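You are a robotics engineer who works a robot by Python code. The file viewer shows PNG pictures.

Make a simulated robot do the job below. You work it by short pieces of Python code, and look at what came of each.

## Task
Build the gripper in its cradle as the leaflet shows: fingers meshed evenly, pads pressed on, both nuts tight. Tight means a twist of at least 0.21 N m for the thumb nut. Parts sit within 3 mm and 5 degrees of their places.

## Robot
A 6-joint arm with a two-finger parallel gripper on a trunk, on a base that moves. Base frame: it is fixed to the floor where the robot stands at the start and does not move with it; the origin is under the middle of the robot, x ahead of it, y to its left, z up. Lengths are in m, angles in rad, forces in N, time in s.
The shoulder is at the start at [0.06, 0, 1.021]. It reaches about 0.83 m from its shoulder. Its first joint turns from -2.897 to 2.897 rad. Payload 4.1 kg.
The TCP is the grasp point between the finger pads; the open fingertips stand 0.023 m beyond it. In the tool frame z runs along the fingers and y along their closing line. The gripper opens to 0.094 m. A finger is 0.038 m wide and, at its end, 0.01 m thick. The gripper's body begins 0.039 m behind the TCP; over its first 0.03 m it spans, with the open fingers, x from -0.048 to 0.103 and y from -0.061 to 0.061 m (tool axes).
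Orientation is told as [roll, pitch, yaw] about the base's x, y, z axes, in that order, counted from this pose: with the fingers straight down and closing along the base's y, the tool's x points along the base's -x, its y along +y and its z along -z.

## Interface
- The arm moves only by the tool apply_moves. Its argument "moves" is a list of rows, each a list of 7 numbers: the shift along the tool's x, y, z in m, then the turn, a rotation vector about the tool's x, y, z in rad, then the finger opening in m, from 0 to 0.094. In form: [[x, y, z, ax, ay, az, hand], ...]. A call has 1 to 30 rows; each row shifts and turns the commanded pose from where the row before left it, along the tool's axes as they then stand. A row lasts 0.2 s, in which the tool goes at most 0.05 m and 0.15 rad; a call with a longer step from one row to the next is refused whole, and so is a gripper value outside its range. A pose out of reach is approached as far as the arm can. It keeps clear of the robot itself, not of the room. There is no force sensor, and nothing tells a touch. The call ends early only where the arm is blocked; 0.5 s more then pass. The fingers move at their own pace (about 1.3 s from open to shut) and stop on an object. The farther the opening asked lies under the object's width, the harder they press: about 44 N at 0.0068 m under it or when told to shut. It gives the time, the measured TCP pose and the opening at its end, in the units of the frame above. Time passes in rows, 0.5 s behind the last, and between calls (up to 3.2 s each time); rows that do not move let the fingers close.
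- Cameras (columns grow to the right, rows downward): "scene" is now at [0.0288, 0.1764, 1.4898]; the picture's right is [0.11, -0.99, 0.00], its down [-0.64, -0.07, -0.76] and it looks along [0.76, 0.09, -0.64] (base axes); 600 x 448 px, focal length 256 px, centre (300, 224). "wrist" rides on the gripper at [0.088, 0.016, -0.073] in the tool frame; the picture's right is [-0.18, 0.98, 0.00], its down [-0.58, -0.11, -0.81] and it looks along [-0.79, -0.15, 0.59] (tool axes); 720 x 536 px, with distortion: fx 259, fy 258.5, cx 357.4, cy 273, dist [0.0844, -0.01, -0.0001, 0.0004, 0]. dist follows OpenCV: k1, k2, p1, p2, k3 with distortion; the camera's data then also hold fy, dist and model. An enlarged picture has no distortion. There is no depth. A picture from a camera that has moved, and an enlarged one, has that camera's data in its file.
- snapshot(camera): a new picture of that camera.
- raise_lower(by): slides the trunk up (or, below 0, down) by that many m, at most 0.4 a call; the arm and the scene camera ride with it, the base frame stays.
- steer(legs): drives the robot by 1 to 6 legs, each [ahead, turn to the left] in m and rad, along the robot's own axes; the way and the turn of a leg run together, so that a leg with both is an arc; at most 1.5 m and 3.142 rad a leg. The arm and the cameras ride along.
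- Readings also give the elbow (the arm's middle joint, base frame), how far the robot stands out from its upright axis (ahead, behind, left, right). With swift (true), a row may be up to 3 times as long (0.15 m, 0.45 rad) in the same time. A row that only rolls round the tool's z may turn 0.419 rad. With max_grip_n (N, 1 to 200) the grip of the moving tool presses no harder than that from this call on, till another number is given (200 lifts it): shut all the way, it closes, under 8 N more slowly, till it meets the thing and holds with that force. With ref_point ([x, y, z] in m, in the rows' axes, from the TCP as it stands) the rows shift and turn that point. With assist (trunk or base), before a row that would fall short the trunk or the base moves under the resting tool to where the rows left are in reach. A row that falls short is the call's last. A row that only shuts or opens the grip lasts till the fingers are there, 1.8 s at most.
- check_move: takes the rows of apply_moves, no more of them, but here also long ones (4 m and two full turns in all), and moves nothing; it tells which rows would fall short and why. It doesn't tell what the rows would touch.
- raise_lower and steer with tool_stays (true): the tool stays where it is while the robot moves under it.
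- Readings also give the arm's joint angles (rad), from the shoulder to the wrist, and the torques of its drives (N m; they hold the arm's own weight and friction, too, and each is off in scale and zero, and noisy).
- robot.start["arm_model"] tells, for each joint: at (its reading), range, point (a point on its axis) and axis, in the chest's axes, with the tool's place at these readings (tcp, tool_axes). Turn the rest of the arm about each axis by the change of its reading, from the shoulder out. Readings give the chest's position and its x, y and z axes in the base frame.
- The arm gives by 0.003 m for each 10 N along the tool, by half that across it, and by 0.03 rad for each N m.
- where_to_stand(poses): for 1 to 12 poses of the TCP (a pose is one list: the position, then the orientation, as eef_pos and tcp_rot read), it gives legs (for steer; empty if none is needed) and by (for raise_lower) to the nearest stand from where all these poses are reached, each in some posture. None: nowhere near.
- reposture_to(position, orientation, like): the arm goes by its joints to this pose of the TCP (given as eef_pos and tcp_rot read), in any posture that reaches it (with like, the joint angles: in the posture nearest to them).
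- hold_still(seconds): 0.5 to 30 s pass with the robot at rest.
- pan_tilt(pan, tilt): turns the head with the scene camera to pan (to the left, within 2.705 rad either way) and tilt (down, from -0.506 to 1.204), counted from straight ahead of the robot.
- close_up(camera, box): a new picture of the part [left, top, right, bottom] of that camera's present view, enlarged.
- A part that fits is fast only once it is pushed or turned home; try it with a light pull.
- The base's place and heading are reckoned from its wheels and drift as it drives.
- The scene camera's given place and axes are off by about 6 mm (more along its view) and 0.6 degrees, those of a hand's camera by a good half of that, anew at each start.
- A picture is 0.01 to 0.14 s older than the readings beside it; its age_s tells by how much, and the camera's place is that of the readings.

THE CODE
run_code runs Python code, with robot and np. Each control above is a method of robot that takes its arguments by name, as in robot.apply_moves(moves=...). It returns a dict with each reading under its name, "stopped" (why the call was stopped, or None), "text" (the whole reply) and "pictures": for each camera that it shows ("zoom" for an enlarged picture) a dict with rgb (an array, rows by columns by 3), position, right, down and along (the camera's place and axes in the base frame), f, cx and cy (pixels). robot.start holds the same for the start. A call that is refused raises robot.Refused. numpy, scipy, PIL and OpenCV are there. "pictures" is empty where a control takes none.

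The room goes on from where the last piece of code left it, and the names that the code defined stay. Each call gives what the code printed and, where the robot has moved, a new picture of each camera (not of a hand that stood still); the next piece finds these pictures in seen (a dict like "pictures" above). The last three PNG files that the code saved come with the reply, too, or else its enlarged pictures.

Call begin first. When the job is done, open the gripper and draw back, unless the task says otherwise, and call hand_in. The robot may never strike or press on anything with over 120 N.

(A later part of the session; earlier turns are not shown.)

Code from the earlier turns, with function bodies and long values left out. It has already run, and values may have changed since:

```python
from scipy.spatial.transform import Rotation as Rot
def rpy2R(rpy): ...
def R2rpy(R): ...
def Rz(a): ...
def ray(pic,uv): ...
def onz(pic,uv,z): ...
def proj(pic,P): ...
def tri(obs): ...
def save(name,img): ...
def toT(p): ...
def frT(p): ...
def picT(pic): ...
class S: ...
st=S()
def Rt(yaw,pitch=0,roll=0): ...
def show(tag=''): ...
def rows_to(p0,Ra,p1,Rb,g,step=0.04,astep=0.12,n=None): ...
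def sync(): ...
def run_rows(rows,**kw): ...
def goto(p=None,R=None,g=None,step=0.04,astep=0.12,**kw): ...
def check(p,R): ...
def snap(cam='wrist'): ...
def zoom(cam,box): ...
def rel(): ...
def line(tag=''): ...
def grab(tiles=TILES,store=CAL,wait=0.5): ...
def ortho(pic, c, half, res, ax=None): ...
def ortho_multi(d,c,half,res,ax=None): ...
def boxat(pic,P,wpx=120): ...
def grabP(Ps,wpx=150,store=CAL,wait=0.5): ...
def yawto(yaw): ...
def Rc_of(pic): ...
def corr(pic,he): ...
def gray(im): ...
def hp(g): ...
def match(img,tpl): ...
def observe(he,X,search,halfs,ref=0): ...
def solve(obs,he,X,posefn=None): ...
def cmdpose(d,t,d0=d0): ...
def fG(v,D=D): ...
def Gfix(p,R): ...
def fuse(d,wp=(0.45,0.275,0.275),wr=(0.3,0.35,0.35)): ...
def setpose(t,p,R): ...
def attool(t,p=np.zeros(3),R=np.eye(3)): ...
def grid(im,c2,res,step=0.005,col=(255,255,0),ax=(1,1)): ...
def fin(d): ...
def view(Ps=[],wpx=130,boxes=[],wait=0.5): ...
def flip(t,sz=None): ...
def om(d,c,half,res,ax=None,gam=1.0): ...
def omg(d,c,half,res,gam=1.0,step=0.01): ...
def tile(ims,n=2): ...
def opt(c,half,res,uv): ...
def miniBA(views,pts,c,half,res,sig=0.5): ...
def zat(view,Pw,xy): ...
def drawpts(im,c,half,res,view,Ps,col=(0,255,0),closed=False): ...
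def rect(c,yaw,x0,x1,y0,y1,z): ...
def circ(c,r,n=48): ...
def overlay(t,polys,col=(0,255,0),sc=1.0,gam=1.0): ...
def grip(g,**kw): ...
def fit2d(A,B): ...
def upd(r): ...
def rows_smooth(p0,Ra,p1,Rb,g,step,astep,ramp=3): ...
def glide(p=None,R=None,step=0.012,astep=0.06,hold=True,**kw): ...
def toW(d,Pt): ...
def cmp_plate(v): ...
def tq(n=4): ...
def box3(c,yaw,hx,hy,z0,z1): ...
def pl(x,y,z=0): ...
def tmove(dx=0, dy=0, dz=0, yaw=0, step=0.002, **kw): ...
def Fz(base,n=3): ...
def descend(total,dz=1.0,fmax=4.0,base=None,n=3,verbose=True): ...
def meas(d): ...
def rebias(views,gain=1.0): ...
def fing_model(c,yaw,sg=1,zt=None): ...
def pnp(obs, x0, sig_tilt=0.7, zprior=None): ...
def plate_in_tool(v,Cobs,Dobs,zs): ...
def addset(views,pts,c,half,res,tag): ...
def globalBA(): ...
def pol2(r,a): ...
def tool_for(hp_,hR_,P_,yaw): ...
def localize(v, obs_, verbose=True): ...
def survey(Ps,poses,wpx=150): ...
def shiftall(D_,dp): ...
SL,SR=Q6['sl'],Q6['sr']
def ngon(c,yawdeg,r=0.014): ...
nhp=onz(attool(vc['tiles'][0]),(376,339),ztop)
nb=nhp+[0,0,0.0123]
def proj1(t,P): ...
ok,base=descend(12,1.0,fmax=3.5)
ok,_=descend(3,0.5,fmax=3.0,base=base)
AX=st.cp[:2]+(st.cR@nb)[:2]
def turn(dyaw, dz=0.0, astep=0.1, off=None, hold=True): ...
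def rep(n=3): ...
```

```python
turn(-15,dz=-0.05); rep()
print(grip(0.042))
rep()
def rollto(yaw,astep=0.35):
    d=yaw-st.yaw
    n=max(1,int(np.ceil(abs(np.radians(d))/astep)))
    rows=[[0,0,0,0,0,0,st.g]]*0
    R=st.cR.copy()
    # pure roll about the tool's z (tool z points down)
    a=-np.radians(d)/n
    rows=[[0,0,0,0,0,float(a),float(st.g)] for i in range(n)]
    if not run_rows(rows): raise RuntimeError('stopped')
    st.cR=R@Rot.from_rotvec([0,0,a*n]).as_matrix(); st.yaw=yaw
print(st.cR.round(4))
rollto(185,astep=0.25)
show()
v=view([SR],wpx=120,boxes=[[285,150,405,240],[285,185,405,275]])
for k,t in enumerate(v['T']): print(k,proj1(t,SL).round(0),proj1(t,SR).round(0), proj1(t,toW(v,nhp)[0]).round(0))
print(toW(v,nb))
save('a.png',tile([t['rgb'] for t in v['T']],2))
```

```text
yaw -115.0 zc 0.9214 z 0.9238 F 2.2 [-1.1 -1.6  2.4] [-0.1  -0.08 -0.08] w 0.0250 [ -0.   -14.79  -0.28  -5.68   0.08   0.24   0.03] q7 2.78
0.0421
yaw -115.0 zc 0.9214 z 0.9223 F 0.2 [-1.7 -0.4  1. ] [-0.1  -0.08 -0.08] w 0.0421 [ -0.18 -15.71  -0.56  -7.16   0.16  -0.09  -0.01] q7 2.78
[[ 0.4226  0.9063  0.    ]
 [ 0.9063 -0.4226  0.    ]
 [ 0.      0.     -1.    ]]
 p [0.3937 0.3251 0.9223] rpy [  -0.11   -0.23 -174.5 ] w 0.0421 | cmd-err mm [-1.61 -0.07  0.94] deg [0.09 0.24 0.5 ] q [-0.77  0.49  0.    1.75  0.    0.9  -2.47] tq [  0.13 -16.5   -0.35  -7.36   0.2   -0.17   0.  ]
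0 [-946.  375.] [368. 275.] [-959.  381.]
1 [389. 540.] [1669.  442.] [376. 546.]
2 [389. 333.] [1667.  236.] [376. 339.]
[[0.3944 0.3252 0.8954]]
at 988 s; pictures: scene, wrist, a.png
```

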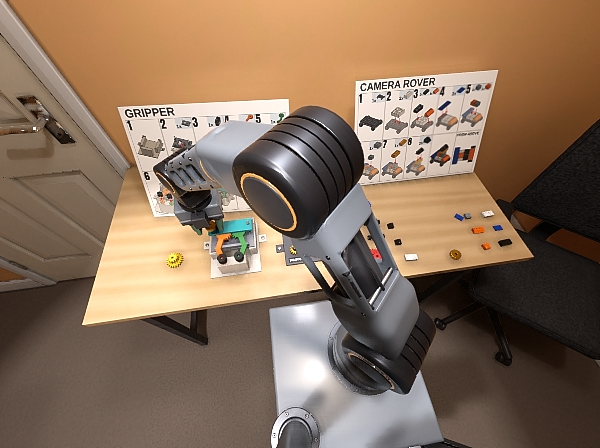

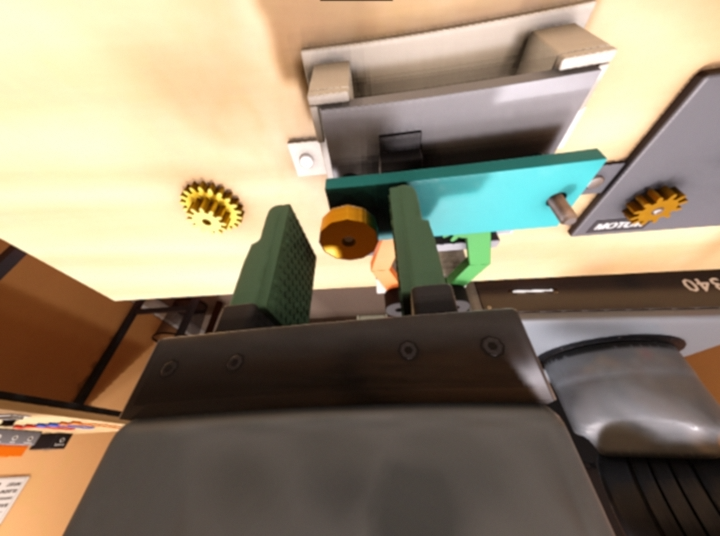

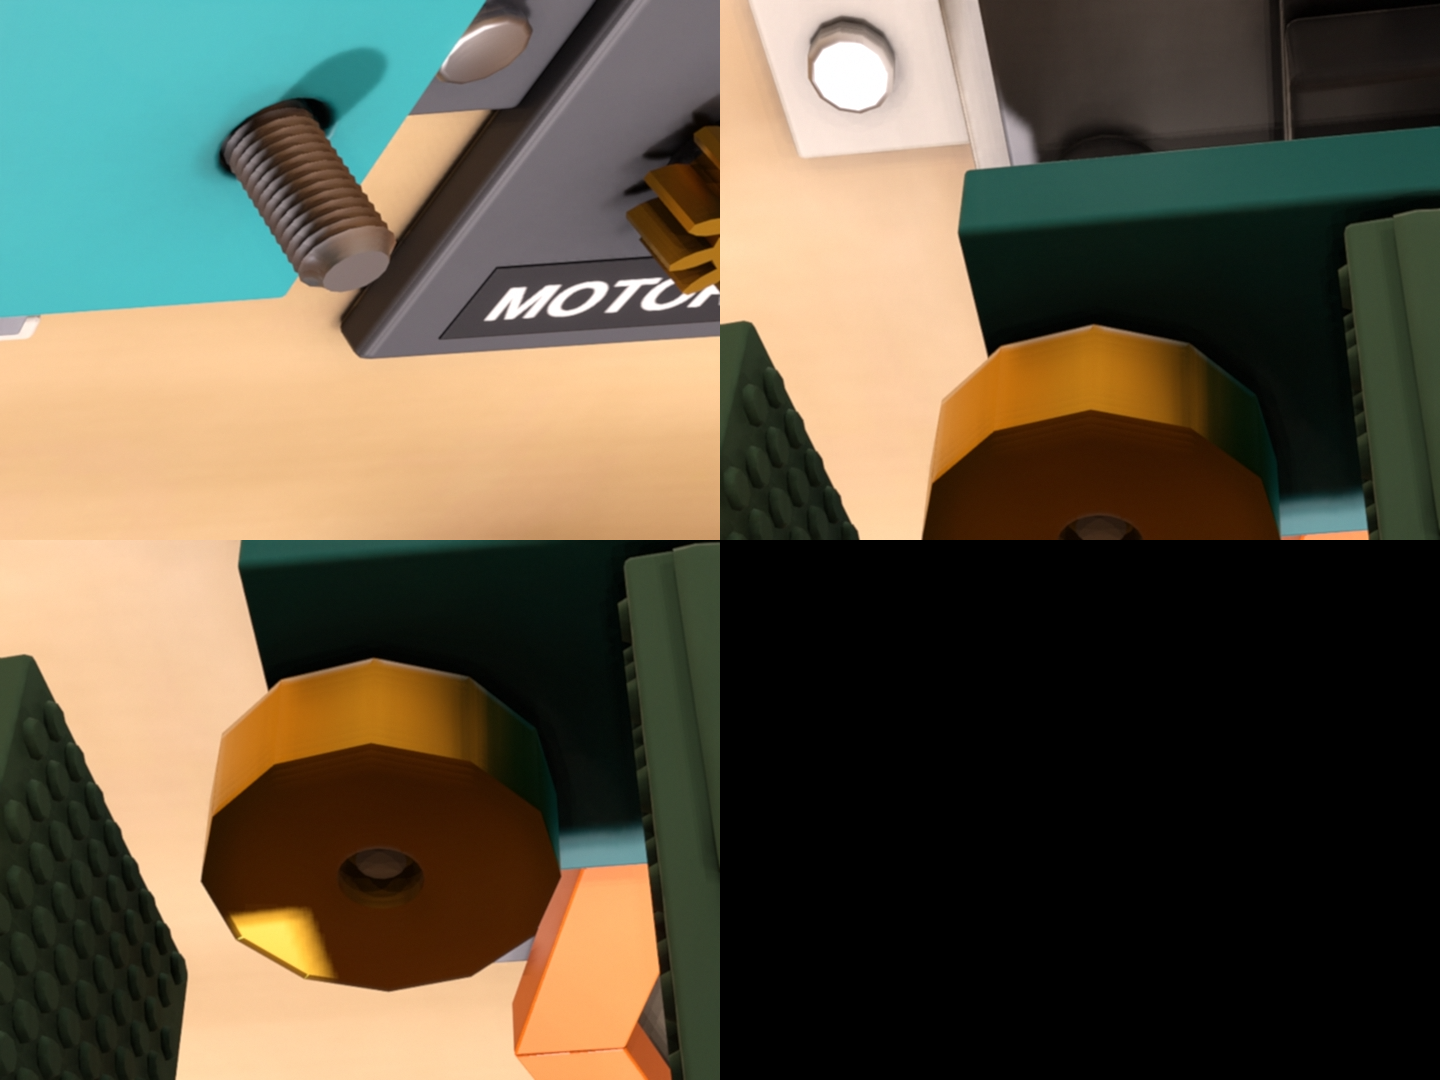

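```python
def nutz(e,k,uv,S):
    o,d=ray(e['T'][k],uv)
    # closest point of ray to the vertical axis through S
    s=((np.array(S[:2])-o[:2])@d[:2])/(d[:2]@d[:2]); P=o+s*d
    return P
e=localize(v,[(0,(358,271),SR)])
P=nutz(e,2,(381,335),SL); print(P, 'in tool',((P-e['fp'])@e['fR']*1000).round(2))
rollto(189.5)
glide(st.cp+[0.0,0,-0.0005],step=0.001)
print(grip(0.0)); rep()
for i in range(5):
    turn(-30,dz=-0.1); t_=rep()
    if abs(t_[6])>0.15: break
```

```text
loc [ 0.02 -0.48  0.44] res [0.02]
[0.3946 0.3243 0.908 ] in tool [-0.29  0.37 14.52]
0.0259
yaw 189.5 zc 0.9209 z 0.9229 F 0.4 [-1.3 -0.7  2. ] [0.13 0.25 0.36] w 0.0259 [  0.08 -15.61  -0.42  -7.38   0.07  -0.14  -0.03] q7 -2.54
yaw 159.5 zc 0.9208 z 0.9229 F 0.3 [-1.6 -0.8  2.1] [-0.01  0.13  0.22] w 0.0259 [ -0.68 -15.67  -0.49  -7.18   0.21  -0.14  -0.01] q7 -2.02
yaw 129.5 zc 0.9207 z 0.9223 F 0.2 [-0.9 -1.   1.6] [0.12 0.03 0.42] w 0.0259 [  0.16 -15.73  -0.35  -7.41   0.07  -0.21  -0.01] q7 -1.50
yaw 99.5 zc 0.9206 z 0.9222 F 2.2 [-1.3 -1.   1.6] [ 0.01 -0.06  0.05] w 0.0259 [ -0.46 -14.79  -0.53  -6.74   0.23  -0.18   0.04] q7 -0.97
yaw 69.5 zc 0.9205 z 0.9210 F -0.2 [-0.4 -1.7  0.5] [-0.01 -0.18  0.2 ] w 0.0259 [ -0.34 -15.88  -0.44  -7.42   0.22  -0.16  -0.03] q7 -0.44
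yaw 39.5 zc 0.9204 z 0.9209 F -0.2 [-0.2 -1.7  0.5] [0.01 0.08 0.  ] w 0.0259 [ -0.04 -15.88  -0.55  -7.34   0.14  -0.08  -0.02] q7 0.08
at 1005 s; pictures: scene, wrist
```

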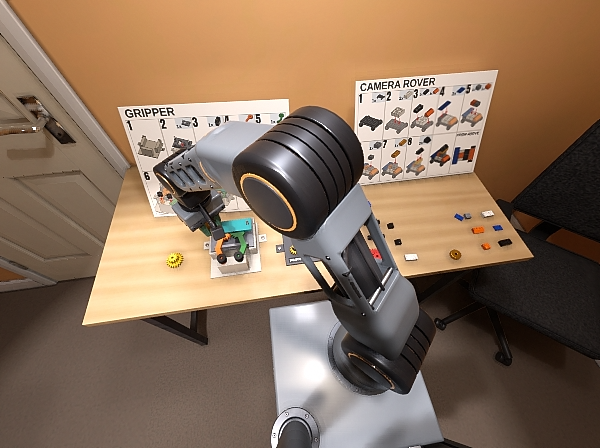

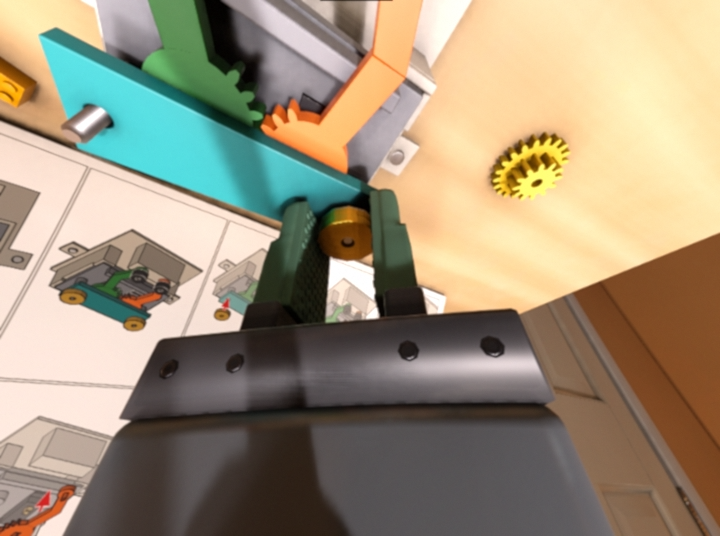

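```python
for i in range(5):
    turn(-30,dz=-0.15); t_=rep()
    if abs(t_[6])>0.15: break
else:
    print(grip(0.042))
    rollto(st.yaw+300,astep=0.25)
    show()
    v=view([SR],wpx=120,boxes=[[285,150,405,240],[285,185,405,275]])
    for k,t in enumerate(v['T']): print(k,proj1(t,SL).round(0),proj1(t,SR).round(0), proj1(t,toW(v,nhp)[0]).round(0))
    print(toW(v,nb))
    save('a.png',tile([t['rgb'] for t in v['T']],2))
```

```text
yaw 9.5 zc 0.9202 z 0.9208 F 0.1 [-0.3 -1.5  0.6] [0.11 0.02 0.32] w 0.0259 [ -0.29 -15.75  -0.28  -7.35   0.18  -0.1    0.  ] q7 0.60
yaw -20.5 zc 0.9201 z 0.9208 F 0.3 [-0.7 -2.2  0.7] [-0.01  0.13  0.47] w 0.0259 [  0.65 -15.65  -0.38  -6.59  -0.11   0.21   0.04] q7 1.12
yaw -50.5 zc 0.9199 z 0.9216 F 0.5 [-0.3 -1.2  1.7] [0.05 0.12 0.34] w 0.0259 [  0.73 -15.58  -0.35  -7.48  -0.15  -0.25  -0.  ] q7 1.65
yaw -80.5 zc 0.9198 z 0.9215 F 0.2 [-0.6 -1.4  1.7] [ 0.07 -0.05  0.14] w 0.0259 [  0.95 -15.71  -0.48  -6.58  -0.13   0.19   0.02] q7 2.17
yaw -110.5 zc 0.9196 z 0.9223 F 0.4 [-0.1 -0.9  2.7] [0.15 0.07 0.35] w 0.0258 [ -0.38 -15.63  -0.49  -6.64   0.2    0.09   0.01] q7 2.69
0.0417
 p [0.3952 0.3236 0.9224] rpy [  -0.29    0.11 -169.91] w 0.0417 | cmd-err mm [ 0.07 -1.93  2.79] deg [ 0.3  -0.06  0.59] q [-0.77  0.49  0.    1.76  0.    0.9  -2.55] tq [  0.15 -16.49  -0.37  -7.     0.15  -0.07  -0.06]
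0 [-903.  299.] [368. 275.] [-909.  290.]
1 [383. 554.] [1611.  531.] [376. 546.]
2 [383. 348.] [1610.  324.] [376. 339.]
[[0.3947 0.3247 0.8943]]
at 1024 s; pictures: scene, wrist, a.png
```

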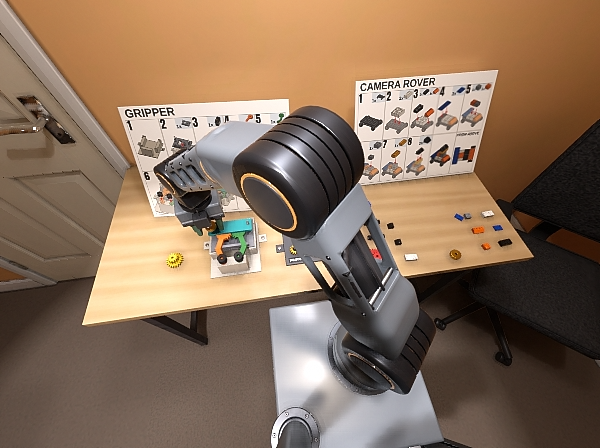

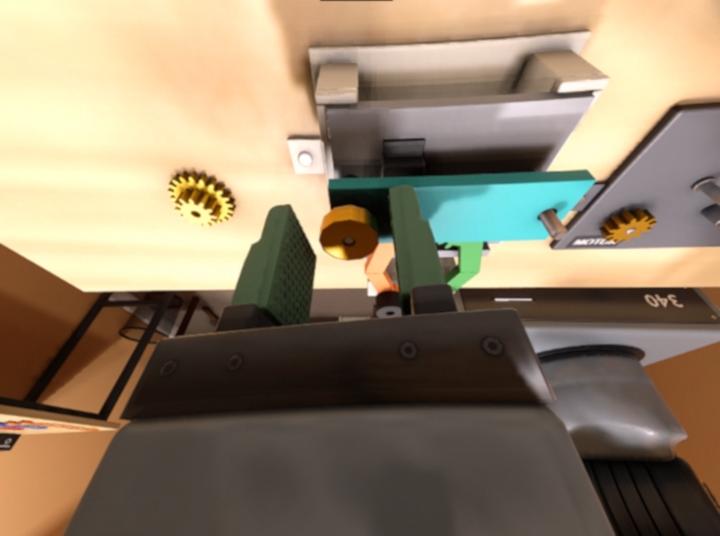

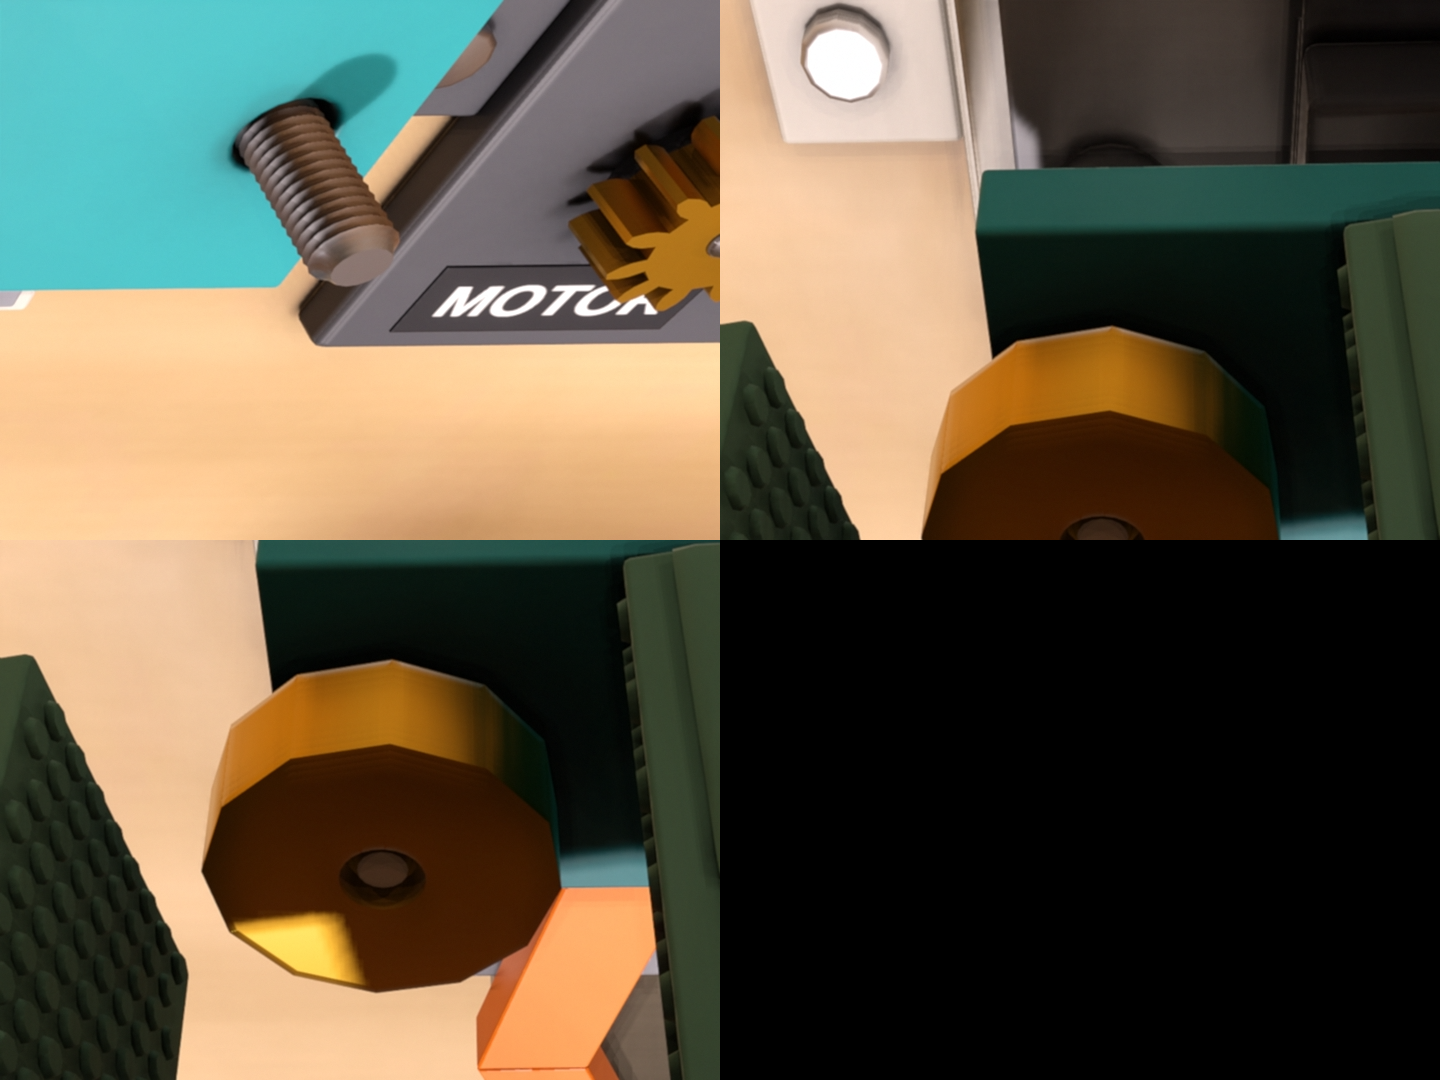

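```python
import time
SLOG=[]
def screw(ymin,step=3.0,thr=0.11,pitch=1.05):
    t0=time.time(); L=[]
    while st.yaw-step>=ymin-1e-6:
        turn(-step,dz=-pitch*step/360)
        lag=np.degrees(Rot.from_matrix(st.R@st.cR.T).as_rotvec()[2])
        r_=np.hypot(st.cp[0]-0.06,st.cp[1])
        L.append((st.yaw,st.tq[6],lag,(st.tq[1]-base[1])/r_,st.w,st.tq[0],st.tq[5]))
        if abs(st.tq[6])>thr:
            t_=tq(4)
            if abs(t_[6])>thr*0.8:
                print('twist',t_); SLOG.append(np.array(L)); print(np.array(L)[-8:].round(3)); return True
    L=np.array(L); SLOG.append(L)
    print('stroke: n',len(L),'tq7 mean by fifths',[round(float(a[:,1].mean()),3) for a in np.array_split(L,5)],'F',[round(float(a[:,3].mean()),1) for a in np.array_split(L,5)],'wall %.0f'%(time.time()-t0))
    return False
def nutview(other=SR,own=SL):
    v=view([other],wpx=120,boxes=[[285,185,405,275],[325,225,370,259]])
    for k,t in enumerate(v['T']): print(k,proj1(t,own).round(0),proj1(t,other).round(0), proj1(t,toW(v,nhp)[0]).round(0))
    print(toW(v,nb))
    save('a.png',tile([t['rgb'] for t in v['T']],2)); return v
print(grip(0.0)); rep()
hit=screw(-110.5)
if not hit:
    print(grip(0.042)); rollto(st.yaw+300,astep=0.25); show(); v=nutview()
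```

```text
0.0266
yaw 189.5 zc 0.9196 z 0.9228 F -0.8 [ 0.1 -1.7  3.2] [ 0.3  -0.06  0.47] w 0.0266 [ -0.27 -16.19  -0.43  -7.56   0.16  -0.12  -0.01] q7 -2.54
stroke: n 100 tq7 mean by fifths [0.024, 0.037, 0.035, 0.022, 0.023] F [-0.5, -0.8, -2.7, -3.1, -3.2] wall 105
0.0417
 p [0.3955 0.3234 0.9215] rpy [  -0.06    0.06 -170.09] w 0.0417 | cmd-err mm [ 0.64 -2.56  2.76] deg [ 0.07 -0.05  0.41] q [-0.77  0.49  0.    1.75 -0.    0.9  -2.54] tq [  0.06 -15.04  -0.61  -7.52   0.06   0.    -0.07]
0 [-889.  302.] [371. 273.] [-895.  287.]
1 [382. 354.] [1613.  326.] [376. 339.]
2 [381. 305.] [3633.  231.] [365. 266.]
[[0.3947 0.3246 0.8936]]
at 1084 s; pictures: scene, wrist, a.png
```

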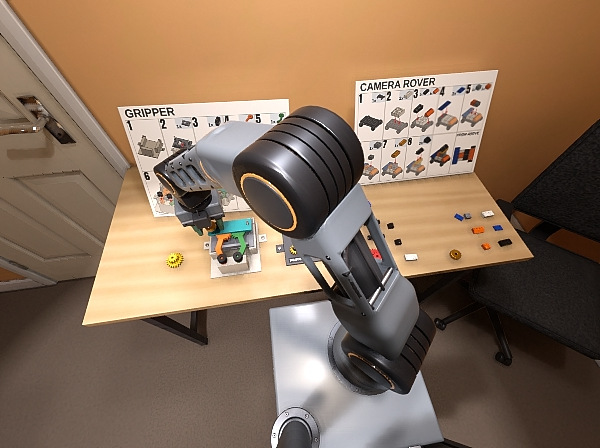

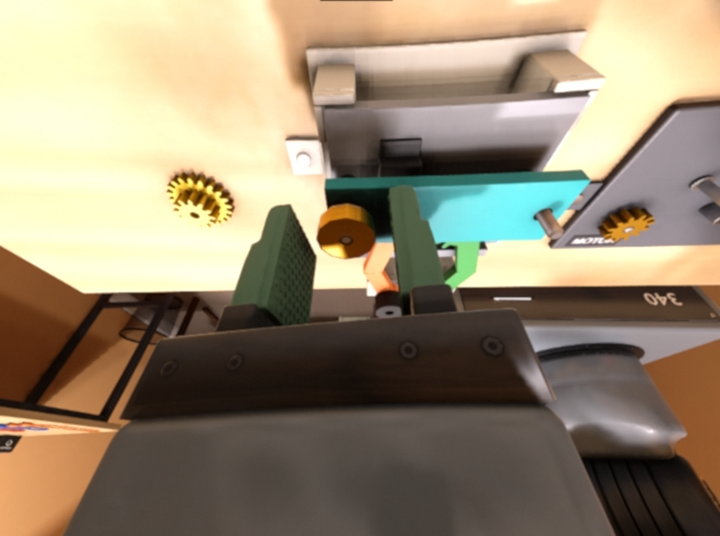

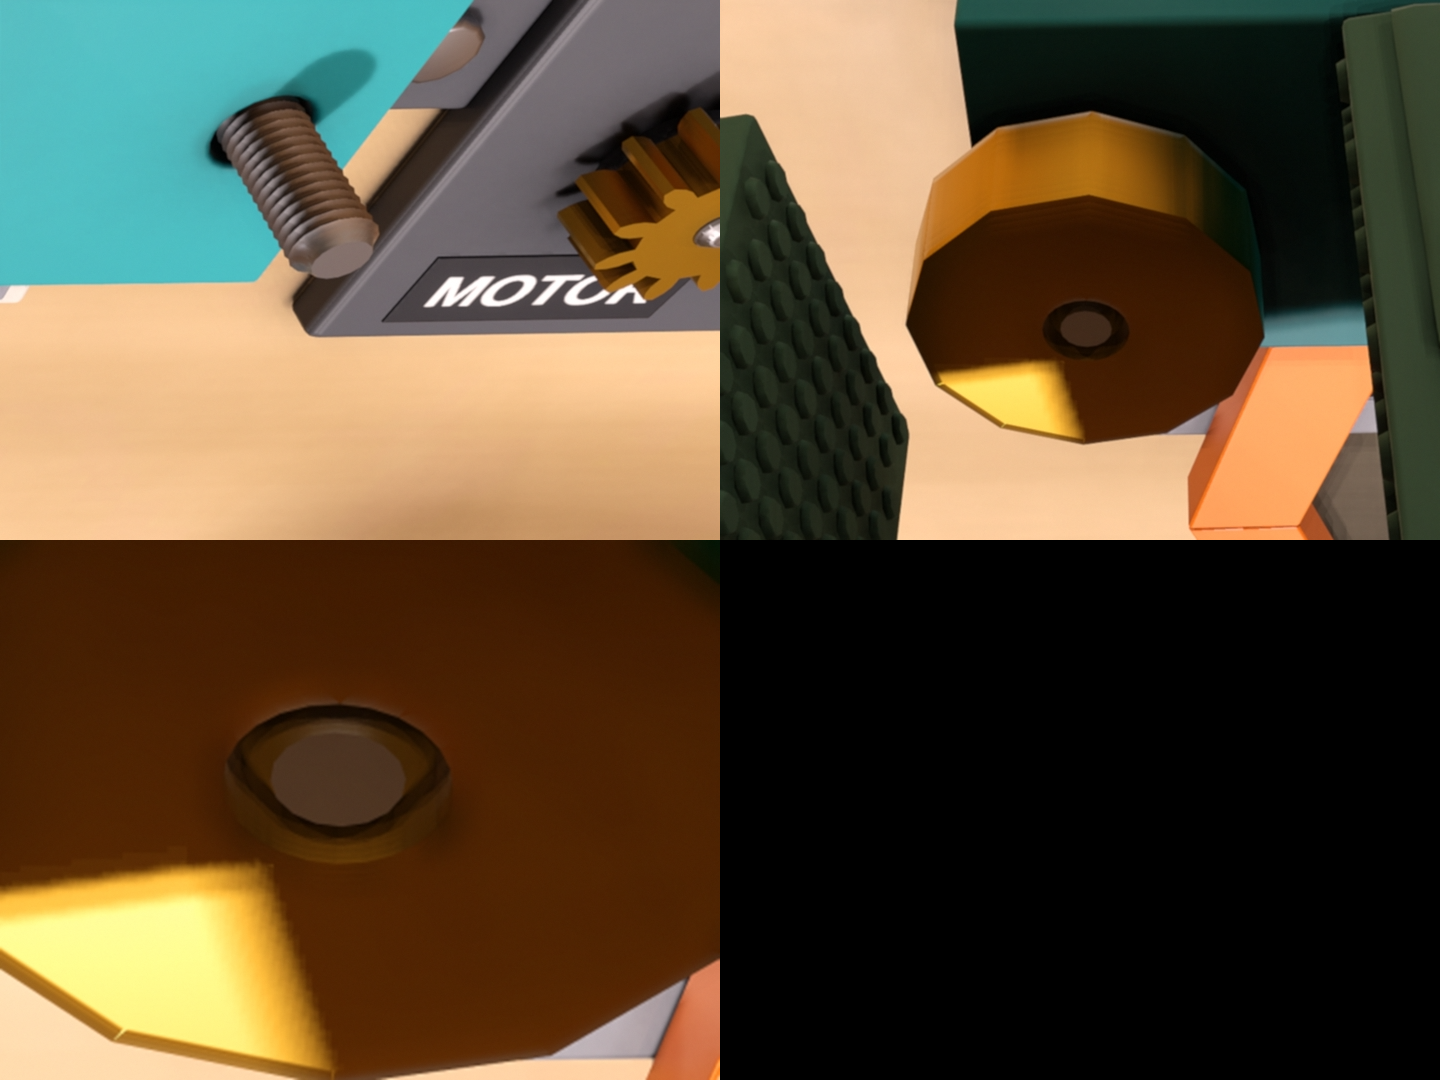

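```python
e=localize(v,[(0,(342,260),SR),(1,(365,329),SL)])
print('tool',e['fp'],'cmd',st.cp, 'read',st.p)
st.cp=e['fp'].copy()
tgt=np.array([SL[0],SL[1],0.9205])
glide(tgt,step=0.002)
v=nutview(); show()
```

```text
loc [-0.2  -1.34  1.78] res [0.44 0.49]
tool [0.3949 0.3233 0.922 ] cmd [0.3949 0.3259 0.9187] read [0.3957 0.3235 0.9213]
0 [-894.  301.] [372. 272.] [-895.  293.]
1 [377. 347.] [1614.  319.] [376. 339.]
2 [366. 287.] [3636.  213.] [365. 266.]
[[0.3939 0.3242 0.8936]]
 p [0.394  0.3242 0.9196] rpy [   0.     0.  -170.2] w 0.0417 | cmd-err mm [-0.58  0.13 -0.9 ] deg [0.  0.  0.3] q [-0.77  0.49  0.    1.76 -0.    0.9  -2.54] tq [ -0.12 -15.89  -0.27  -7.26   0.15  -0.05  -0.01]
at 1085 s; pictures: scene, wrist, a.png
```

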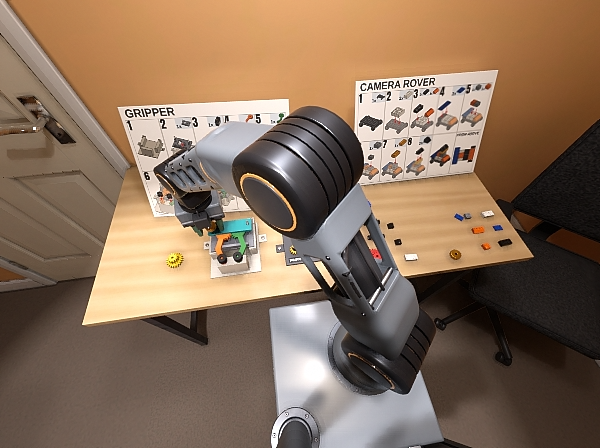

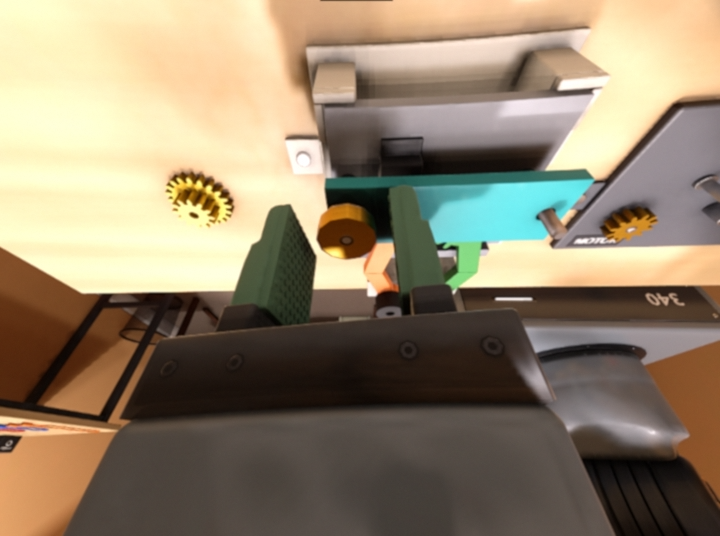

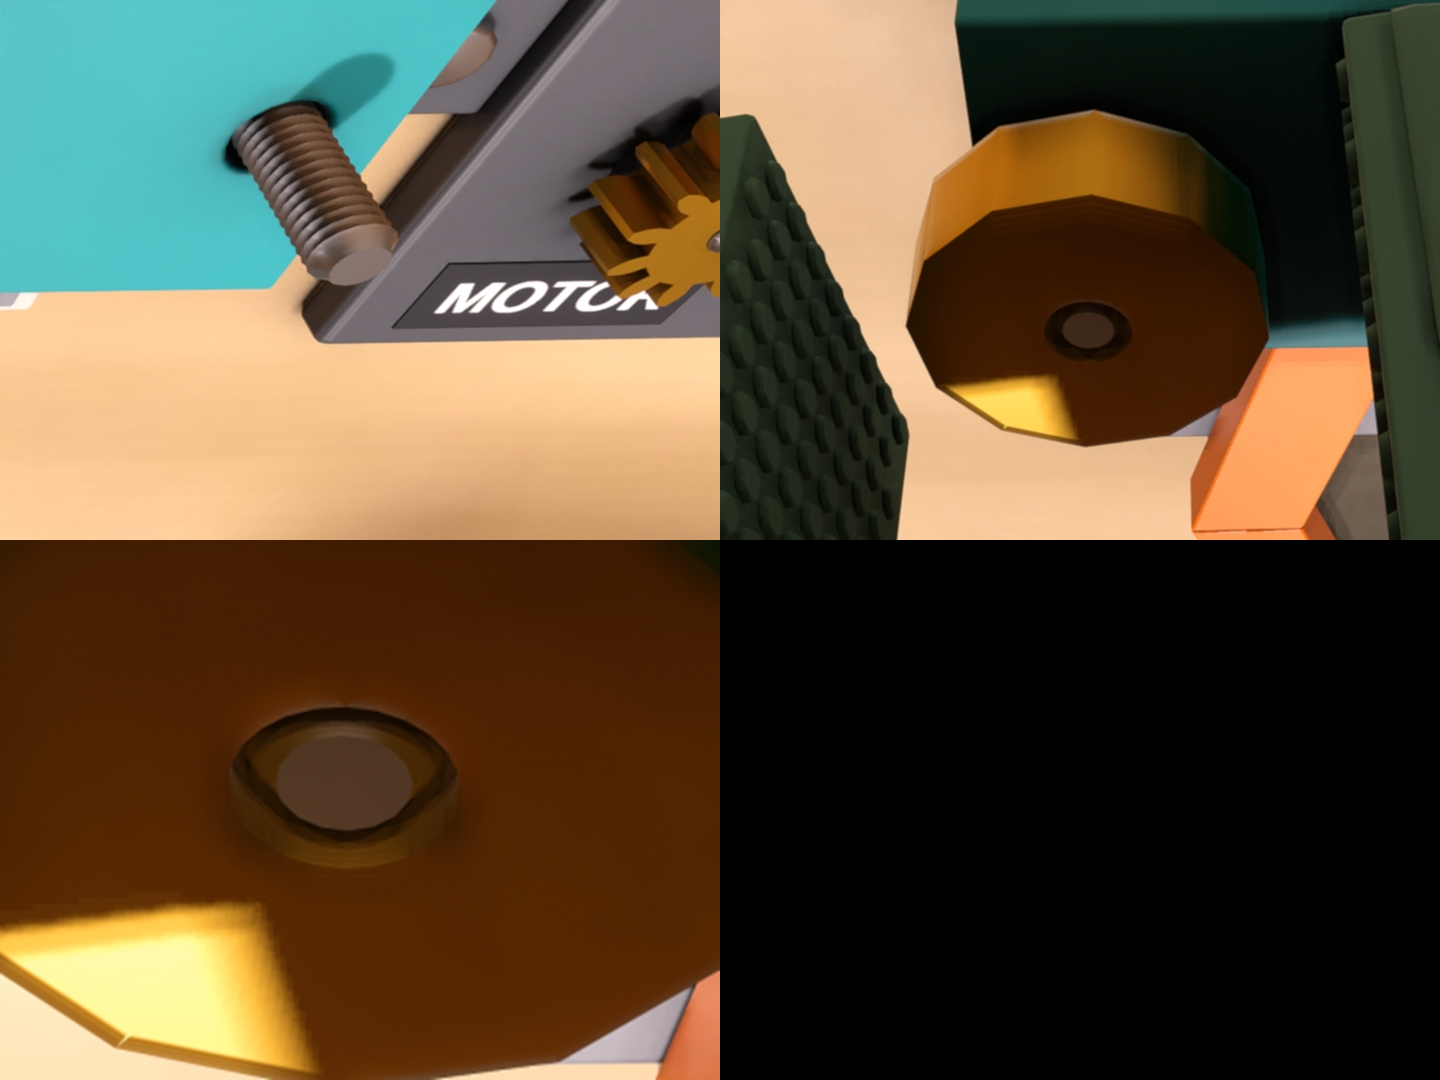

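```python
tmove(dy=-0.6,step=0.001)
def roll1(dyaw,dz=0.0):
    a=-np.radians(dyaw); w0=st.w
    if not run_rows([[0,0,float(-dz/1000),0,0,float(a),float(st.g)]]): raise RuntimeError('stopped')
    st.cp=st.cp+st.cR@np.array([0,0,-dz/1000]); st.cR=st.cR@Rot.from_rotvec([0,0,a]).as_matrix(); st.yaw+=dyaw
    if abs(st.w-w0)>0.002: raise RuntimeError('grip width changed %s -> %s'%(w0,st.w))
def screw(ymin,step=3.0,thr=0.11,pitch=1.1):
    t0=time.time(); L=[]; acc=0.15
    while st.yaw-step>=ymin-1e-6:
        acc+=pitch*step/360; dz=0
        if acc>=0.3: dz=-acc; acc=0
        roll1(-step,dz)
        lag=np.degrees(Rot.from_matrix(st.R@st.cR.T).as_rotvec()[2])
        r_=np.hypot(st.cp[0]-0.06,st.cp[1])
        L.append((st.yaw,st.tq[6],lag,(st.tq[1]-base[1])/r_,st.w,st.tq[0],st.tq[5]))
        if abs(st.tq[6])>thr:
            t_=tq(4)
            if abs(t_[6])>thr*0.8:
                print('twist',t_); SLOG.append(np.array(L)); print(np.array(L)[-10:].round(3)); return True
    L=np.array(L); SLOG.append(L)
    print('stroke: n',len(L),'tq7 mean by fifths',[round(float(a[:,1].mean()),3) for a in np.array_split(L,5)],'F',[round(float(a[:,3].mean()),1) for a in np.array_split(L,5)],'wall %.0f'%(time.time()-t0))
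    return False
print(grip(0.0)); rep()
hit=screw(-110.5)
if not hit:
    print(grip(0.042)); rollto(st.yaw+300,astep=0.25); show(); v=nutview()
```

```text
0.0254
yaw 189.5 zc 0.9205 z 0.9206 F -0.1 [-1.1  0.9  0.1] [0.   0.   0.19] w 0.0254 [ -0.97 -15.85  -0.35  -7.54   0.3   -0.25  -0.  ] q7 -2.53
stroke: n 100 tq7 mean by fifths [0.027, 0.02, 0.022, 0.029, 0.026] F [-2.1, -3.4, -3.1, -3.0, -3.1] wall 119
0.0419
 p [0.3952 0.3265 0.9183] rpy [   0.     -0.17 -170.14] w 0.0419 | cmd-err mm [ 0.67  1.77 -1.29] deg [-0.03  0.17  0.36] q [-0.77  0.5   0.    1.74  0.    0.9  -2.54] tq [ -0.77 -16.5   -0.51  -7.22   0.04  -0.08  -0.05]
0 [-915.  304.] [369. 274.] [-932.  277.]
1 [393. 364.] [1632.  336.] [376. 339.]
2 [410. 333.] [3684.  257.] [365. 266.]
[[0.3945 0.3254 0.8924]]
at 1142 s; pictures: scene, wrist, a.png
```

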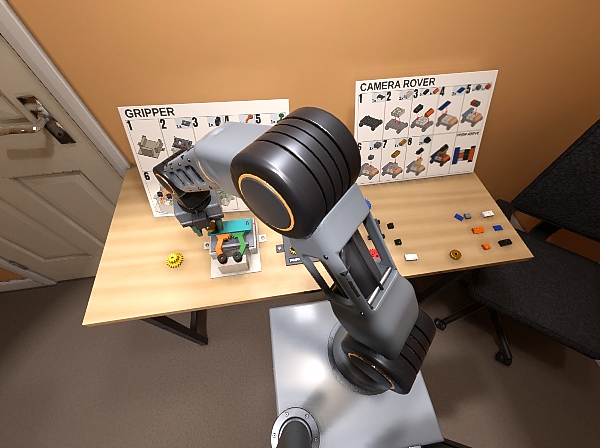

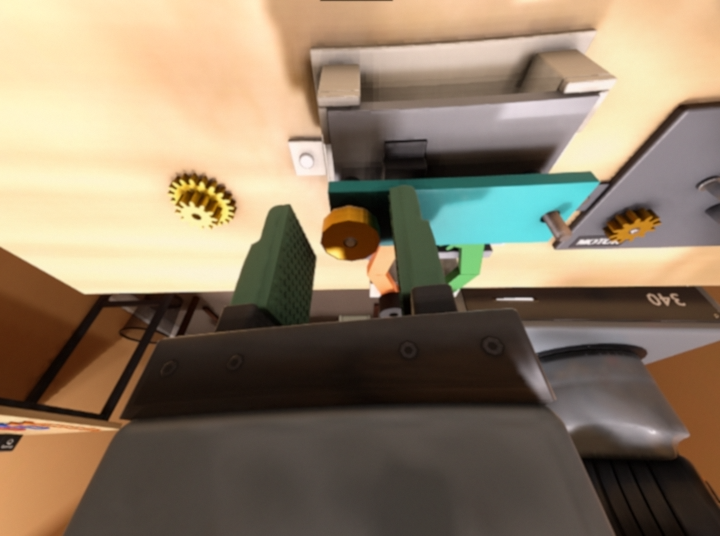

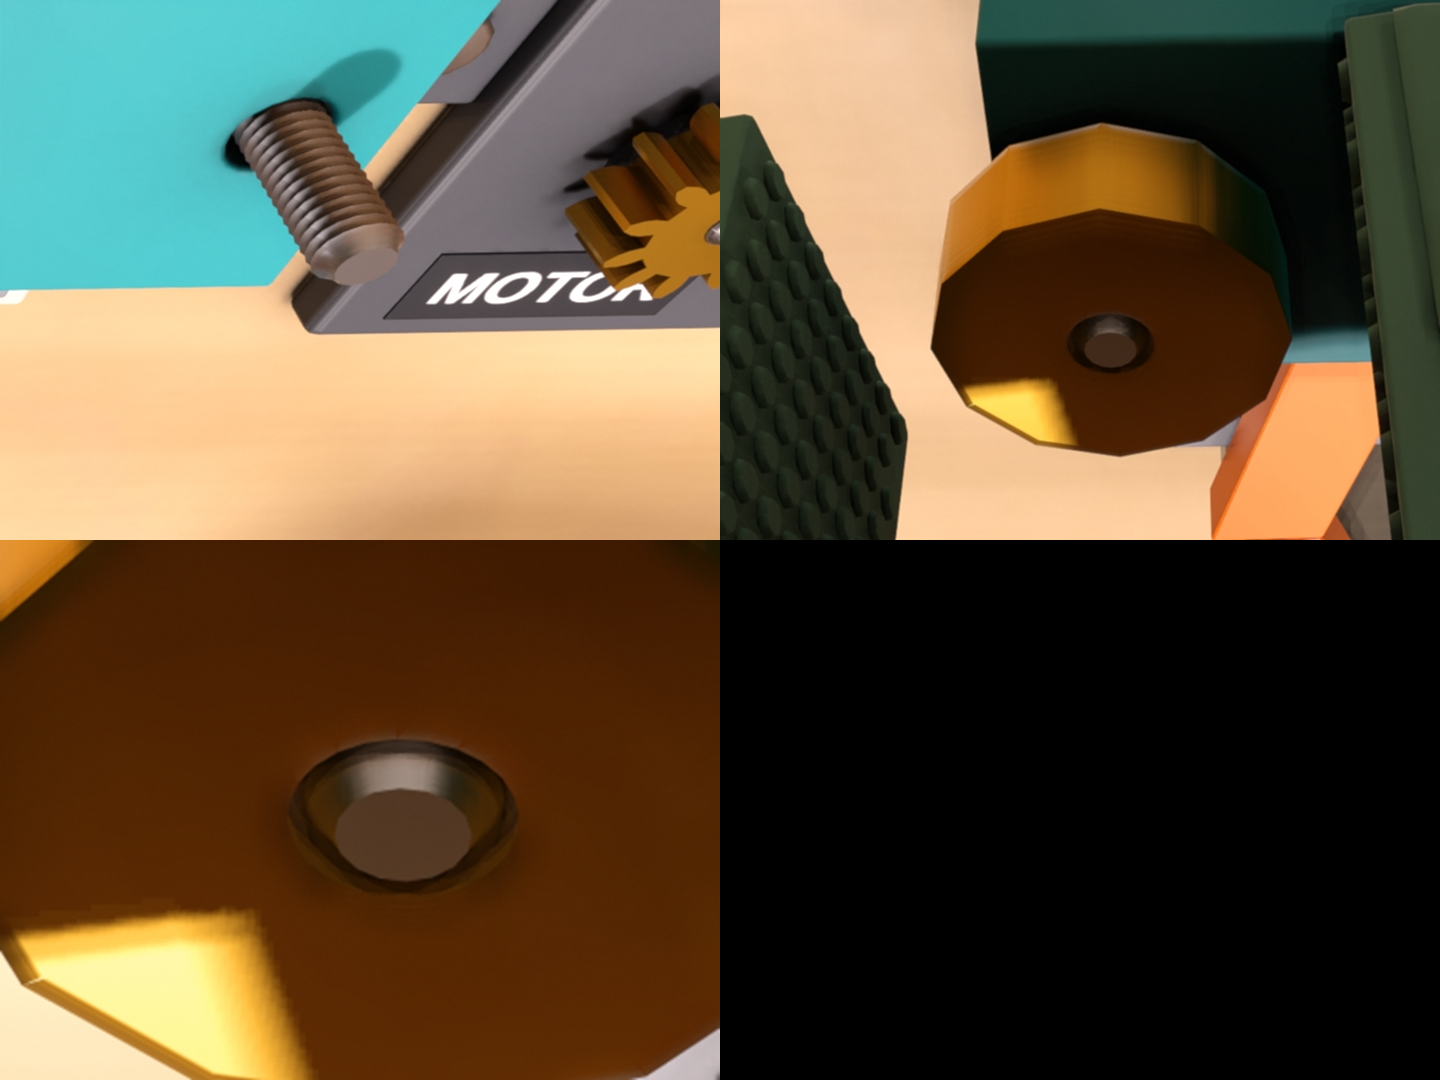

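```python
r=robot.hold_still(seconds=0.5); upd(r); print(r['text'])
print(SLOG[-1][::8].round(3))
```

```text
time: 1142.3
eef_pos: [0.4489, 0.5484, 0.9184]
tcp_rot: [0.0, -0.003, -2.571]
gripper_width: 0.0419
joint angles: [-0.773, 0.497, 0.0, 1.745, 0.003, 0.902, -2.539]
joint torques: [-0.31, -16.12, -0.86, -7.23, 0.11, -0.11, 0.0]
elbow: [0.3374, 0.2818, 1.2782]
trunk travel left (down, up): [-0.451, 0.139]
robot x, y, heading: [0.2158, 0.0924, 0.403]
stands out: [0.51, 0.264, 0.382, 0.268]
chest position: [0.213, 0.0935, 1.0198]
chest axes: [[0.9208, 0.3899, 0.0], [-0.3899, 0.9208, -0.0001], [-0.0001, 0.0001, 1.0]]
head pan, tilt: [-0.152, 1.002]
[[ 186.5      0.06     0.55    -0.279    0.025   -0.2     -0.24 ]
 [ 162.5      0.04     0.887   -4.076    0.025   -0.48    -0.24 ]
 [ 138.5      0.01     0.525   -2.51     0.025   -1.42    -0.4  ]
 [ 114.5      0.       0.633   -4.076    0.025   -0.42    -0.2  ]
 [  90.5      0.03     0.283   -2.274    0.025   -1.33    -0.39 ]
 [  66.5      0.04     0.619   -3.604    0.025   -1.36    -0.18 ]
 [  42.5      0.01     0.785   -2.467    0.025   -1.09    -0.53 ]
 [  18.5      0.01     0.548   -4.333    0.025   -1.42    -0.59 ]
 [  -5.5      0.04     0.369   -2.403    0.025   -1.11    -0.46 ]
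 [ -29.5      0.09     0.419   -2.124    0.025   -0.89    -0.44 ]
 [ -53.5      0.       0.756   -2.896    0.025   -1.22    -0.55 ]
 [ -77.5     -0.01     0.693   -3.883    0.025   -2.01    -0.45 ]
 [-101.5      0.01     0.571   -2.767    0.025   -1.08    -0.57 ]]
at 1142 s; pictures: scene, wrist
```

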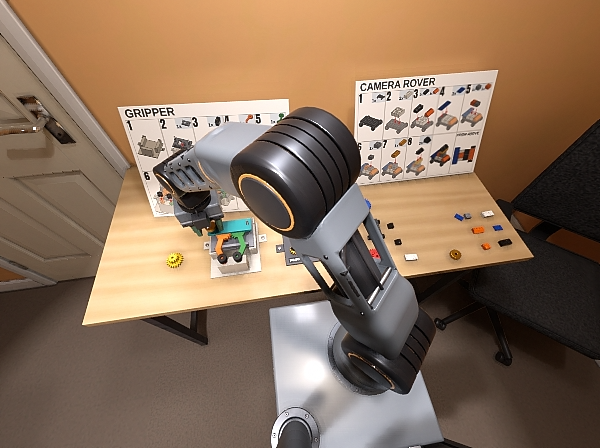

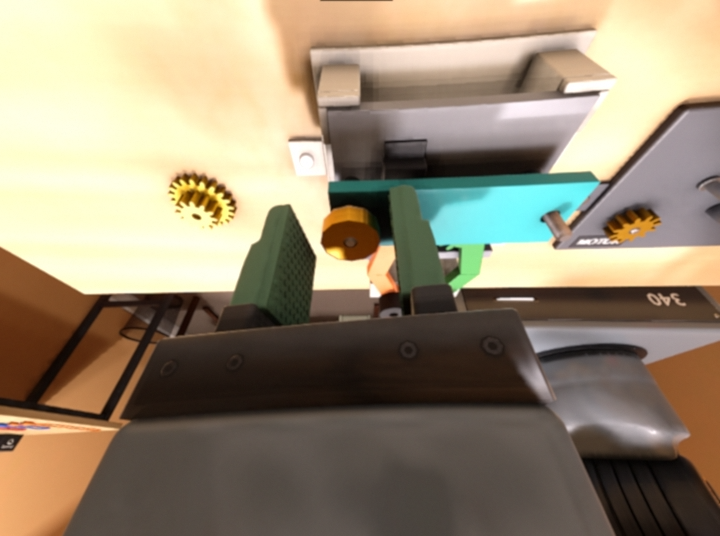

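```python
def centre(v,uvo,uvs,other,own,zt,gain=0.7):
    e=localize(v,[(0,uvo,other),(1,uvs,own)])
    d=np.array([own[0],own[1],zt])-e['fp']
    print('tool',e['fp'],'cmd',st.cp,'d mm',(d*1000).round(2))
    st.cp=e['fp'].copy()
    if np.linalg.norm(d)*gain>0.0003: glide(st.cp+d*gain,step=0.003)
centre(v,(366,267),(390,349),SR,SL,0.9195)
print(grip(0.0)); rep()
hit=screw(-110.5)
if not hit:
    print(grip(0.042)); rollto(st.yaw+300,astep=0.25); show(); v=nutview()
```

```text
loc [-0.51 -0.2   0.65] res [0.31 0.34]
tool [0.3945 0.3253 0.9197] cmd [0.3945 0.3247 0.9196] d mm [ 0.05 -1.17 -0.19]
0.0262
yaw 189.5 zc 0.9196 z 0.9199 F -3.3 [0.6 0.4 0.3] [-0.03  0.17  0.24] w 0.0262 [ -0.79 -17.32  -0.53  -8.55   0.31  -0.26   0.01] q7 -2.54
twist [ -0.66 -16.23  -0.29  -7.44   0.36  -0.11   0.09]
[[-20.5     0.13    0.988  -3.476   0.026  -0.21   -0.18 ]
 [-23.5     0.13    0.665  -2.21    0.026  -0.63   -0.46 ]
 [-26.5     0.09    0.686  -1.481   0.026  -0.11   -0.1  ]
 [-29.5     0.12    0.649  -3.519   0.026  -0.66   -0.18 ]
 [-32.5     0.09    0.784  -3.154   0.026  -0.56   -0.19 ]
 [-35.5     0.14    0.633  -4.849   0.026  -0.36   -0.29 ]
 [-38.5     0.1     0.883  -0.494   0.026  -0.72   -0.39 ]
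 [-41.5     0.12    0.617  -2.231   0.026  -1.45   -0.48 ]
 [-44.5     0.11    0.695  -1.223   0.026  -0.66   -0.16 ]
 [-47.5     0.14    0.887  -1.266   0.026  -0.77   -0.15 ]]
at 1193 s; pictures: scene, wrist
```

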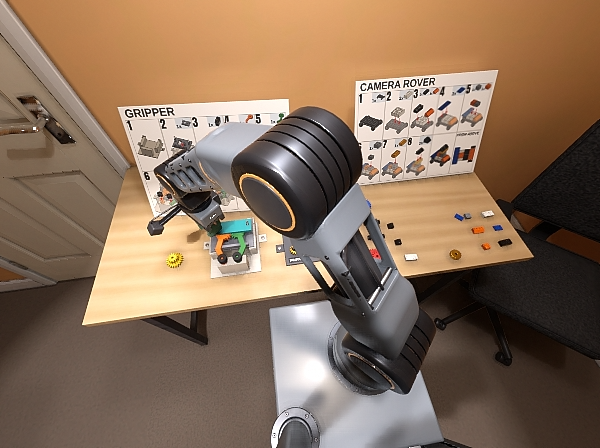

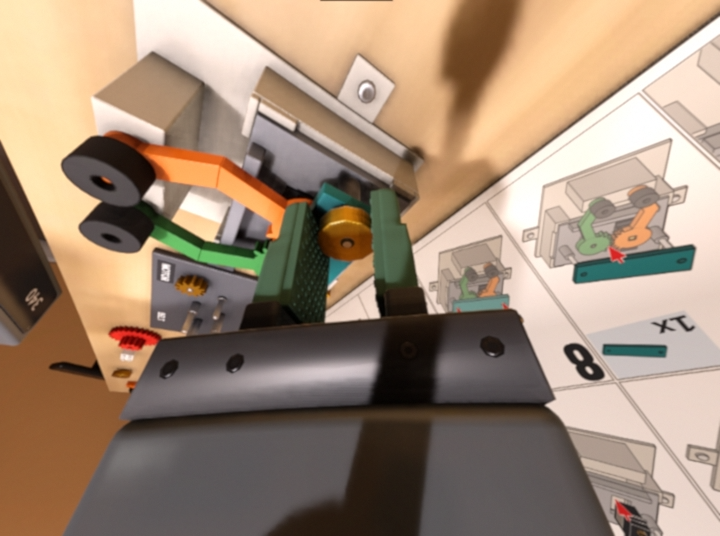

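```python
L=SLOG[-1]
for a in np.array_split(L,16): print(a.mean(0).round(3))
```

```text
[180.5     0.044   0.626  -3.588   0.026  -0.44   -0.22 ]
[165.5     0.052   0.477  -3.48    0.026  -0.686  -0.252]
[150.5     0.054   0.489  -3.034   0.026  -0.762  -0.138]
[135.5     0.046   0.454  -2.656   0.026  -0.85   -0.074]
[120.5    -0.      0.592   0.094   0.026  -0.474  -0.13 ]
[105.5     0.028   0.546   0.262   0.026  -0.424  -0.062]
[90.5    0.018  0.58  -0.33   0.026 -0.392 -0.048]
[75.5    0.018  0.534 -3.231  0.026 -0.388 -0.16 ]
[60.5    0.04   0.592 -2.875  0.026 -0.448 -0.144]
[45.5    0.018  0.603 -2.914  0.026 -0.478 -0.206]
[30.5    0.028  0.626 -3.171  0.026 -0.436 -0.128]
[15.5    0.032  0.637 -2.287  0.026 -1.366 -0.128]
[ 0.5    0.048  0.729 -3.21   0.026 -0.54  -0.254]
[-14.5     0.062   0.787  -2.377   0.026  -0.396  -0.214]
[-29.5     0.114   0.683  -3.043   0.026  -0.464  -0.244]
[-43.      0.118   0.77   -1.303   0.026  -0.9    -0.295]
at 1193 s; pictures: none, as the robot has not moved
```

```python
def tighten(ymin,target=0.32,step=3.0,hard=0.45):
    L=[]; acc=0
    while st.yaw-step>=ymin-1e-6:
        acc+=step/360; dz=0
        if acc>=0.2: dz=-acc; acc=0
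        roll1(-step,dz)
        lag=np.degrees(Rot.from_matrix(st.R@st.cR.T).as_rotvec()[2])
        t1=st.tq[6]; t_=tq(2)
        r_=np.hypot(st.cp[0]-0.06,st.cp[1])
        L.append((st.yaw,t1,st.tq[6],lag,(t_[1]-base[1])/r_,st.w*1000,t_[0],t_[5]))
        print(np.round(L[-1],2))
        if t_[6]>hard or np.mean([l[1:3] for l in L[-2:]])>target:
            SLOG.append(np.array(L)); return True
    SLOG.append(np.array(L)); return False
print(tighten(-116))
```

```text
[-50.5    0.14   0.09   0.85  -3.3   26.2   -0.6   -0.14]
[-53.5    0.14   0.11   0.7   -2.92  26.2   -0.44  -0.2 ]
[-56.5    0.16   0.04   1.01  -3.93  26.2   -0.45  -0.12]
[-59.5    0.18   0.09   0.63  -3.09  26.2   -1.13  -0.48]
[-62.5    0.15   0.06   0.93  -2.81  26.2   -1.08  -0.2 ]
[-65.5    0.18   0.08   1.01  -3.09  26.2   -0.82  -0.24]
[-68.5    0.11   0.12   0.75  -2.68  26.2   -0.54  -0.08]
[-71.5    0.18   0.12   0.88  -3.28  26.2   -1.12   0.01]
[-74.5    0.2    0.15   0.9   -3.22  26.2   -0.57  -0.16]
[-77.5    0.22   0.1    0.86  -3.54  26.2   -0.2   -0.24]
[-80.5    0.19   0.07   0.94  -2.92  26.2   -0.66  -0.02]
[-83.5    0.14   0.13   0.79  -2.45  26.2   -1.1   -0.44]
[-86.5    0.22   0.11   0.93  -3.15  26.2   -1.2   -0.04]
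[-89.5    0.21   0.11   0.83  -2.83  26.2   -0.64  -0.14]
[-92.5    0.26   0.1    0.97  -3.48  26.2   -0.34  -0.16]
[-95.5    0.16   0.13   0.87  -0.92  26.2   -0.31  -0.1 ]
[-98.5    0.21   0.19   1.12  -2.3   26.2   -1.05   0.1 ]
[-101.5     0.18    0.14    0.97   -3.     26.2    -0.7    -0.02]
[-104.5     0.26    0.17    1.22   -2.62   26.2    -0.97    0.08]
[-107.5     0.25    0.15    0.84   -2.1    26.2    -1.14   -0.35]
[-110.5     0.29    0.16    0.69   -2.1    26.2    -1.     -0.42]
[-113.5     0.27    0.13    1.     -2.4    26.2    -1.     -0.48]
False
at 1215 s; pictures: scene, wrist
```

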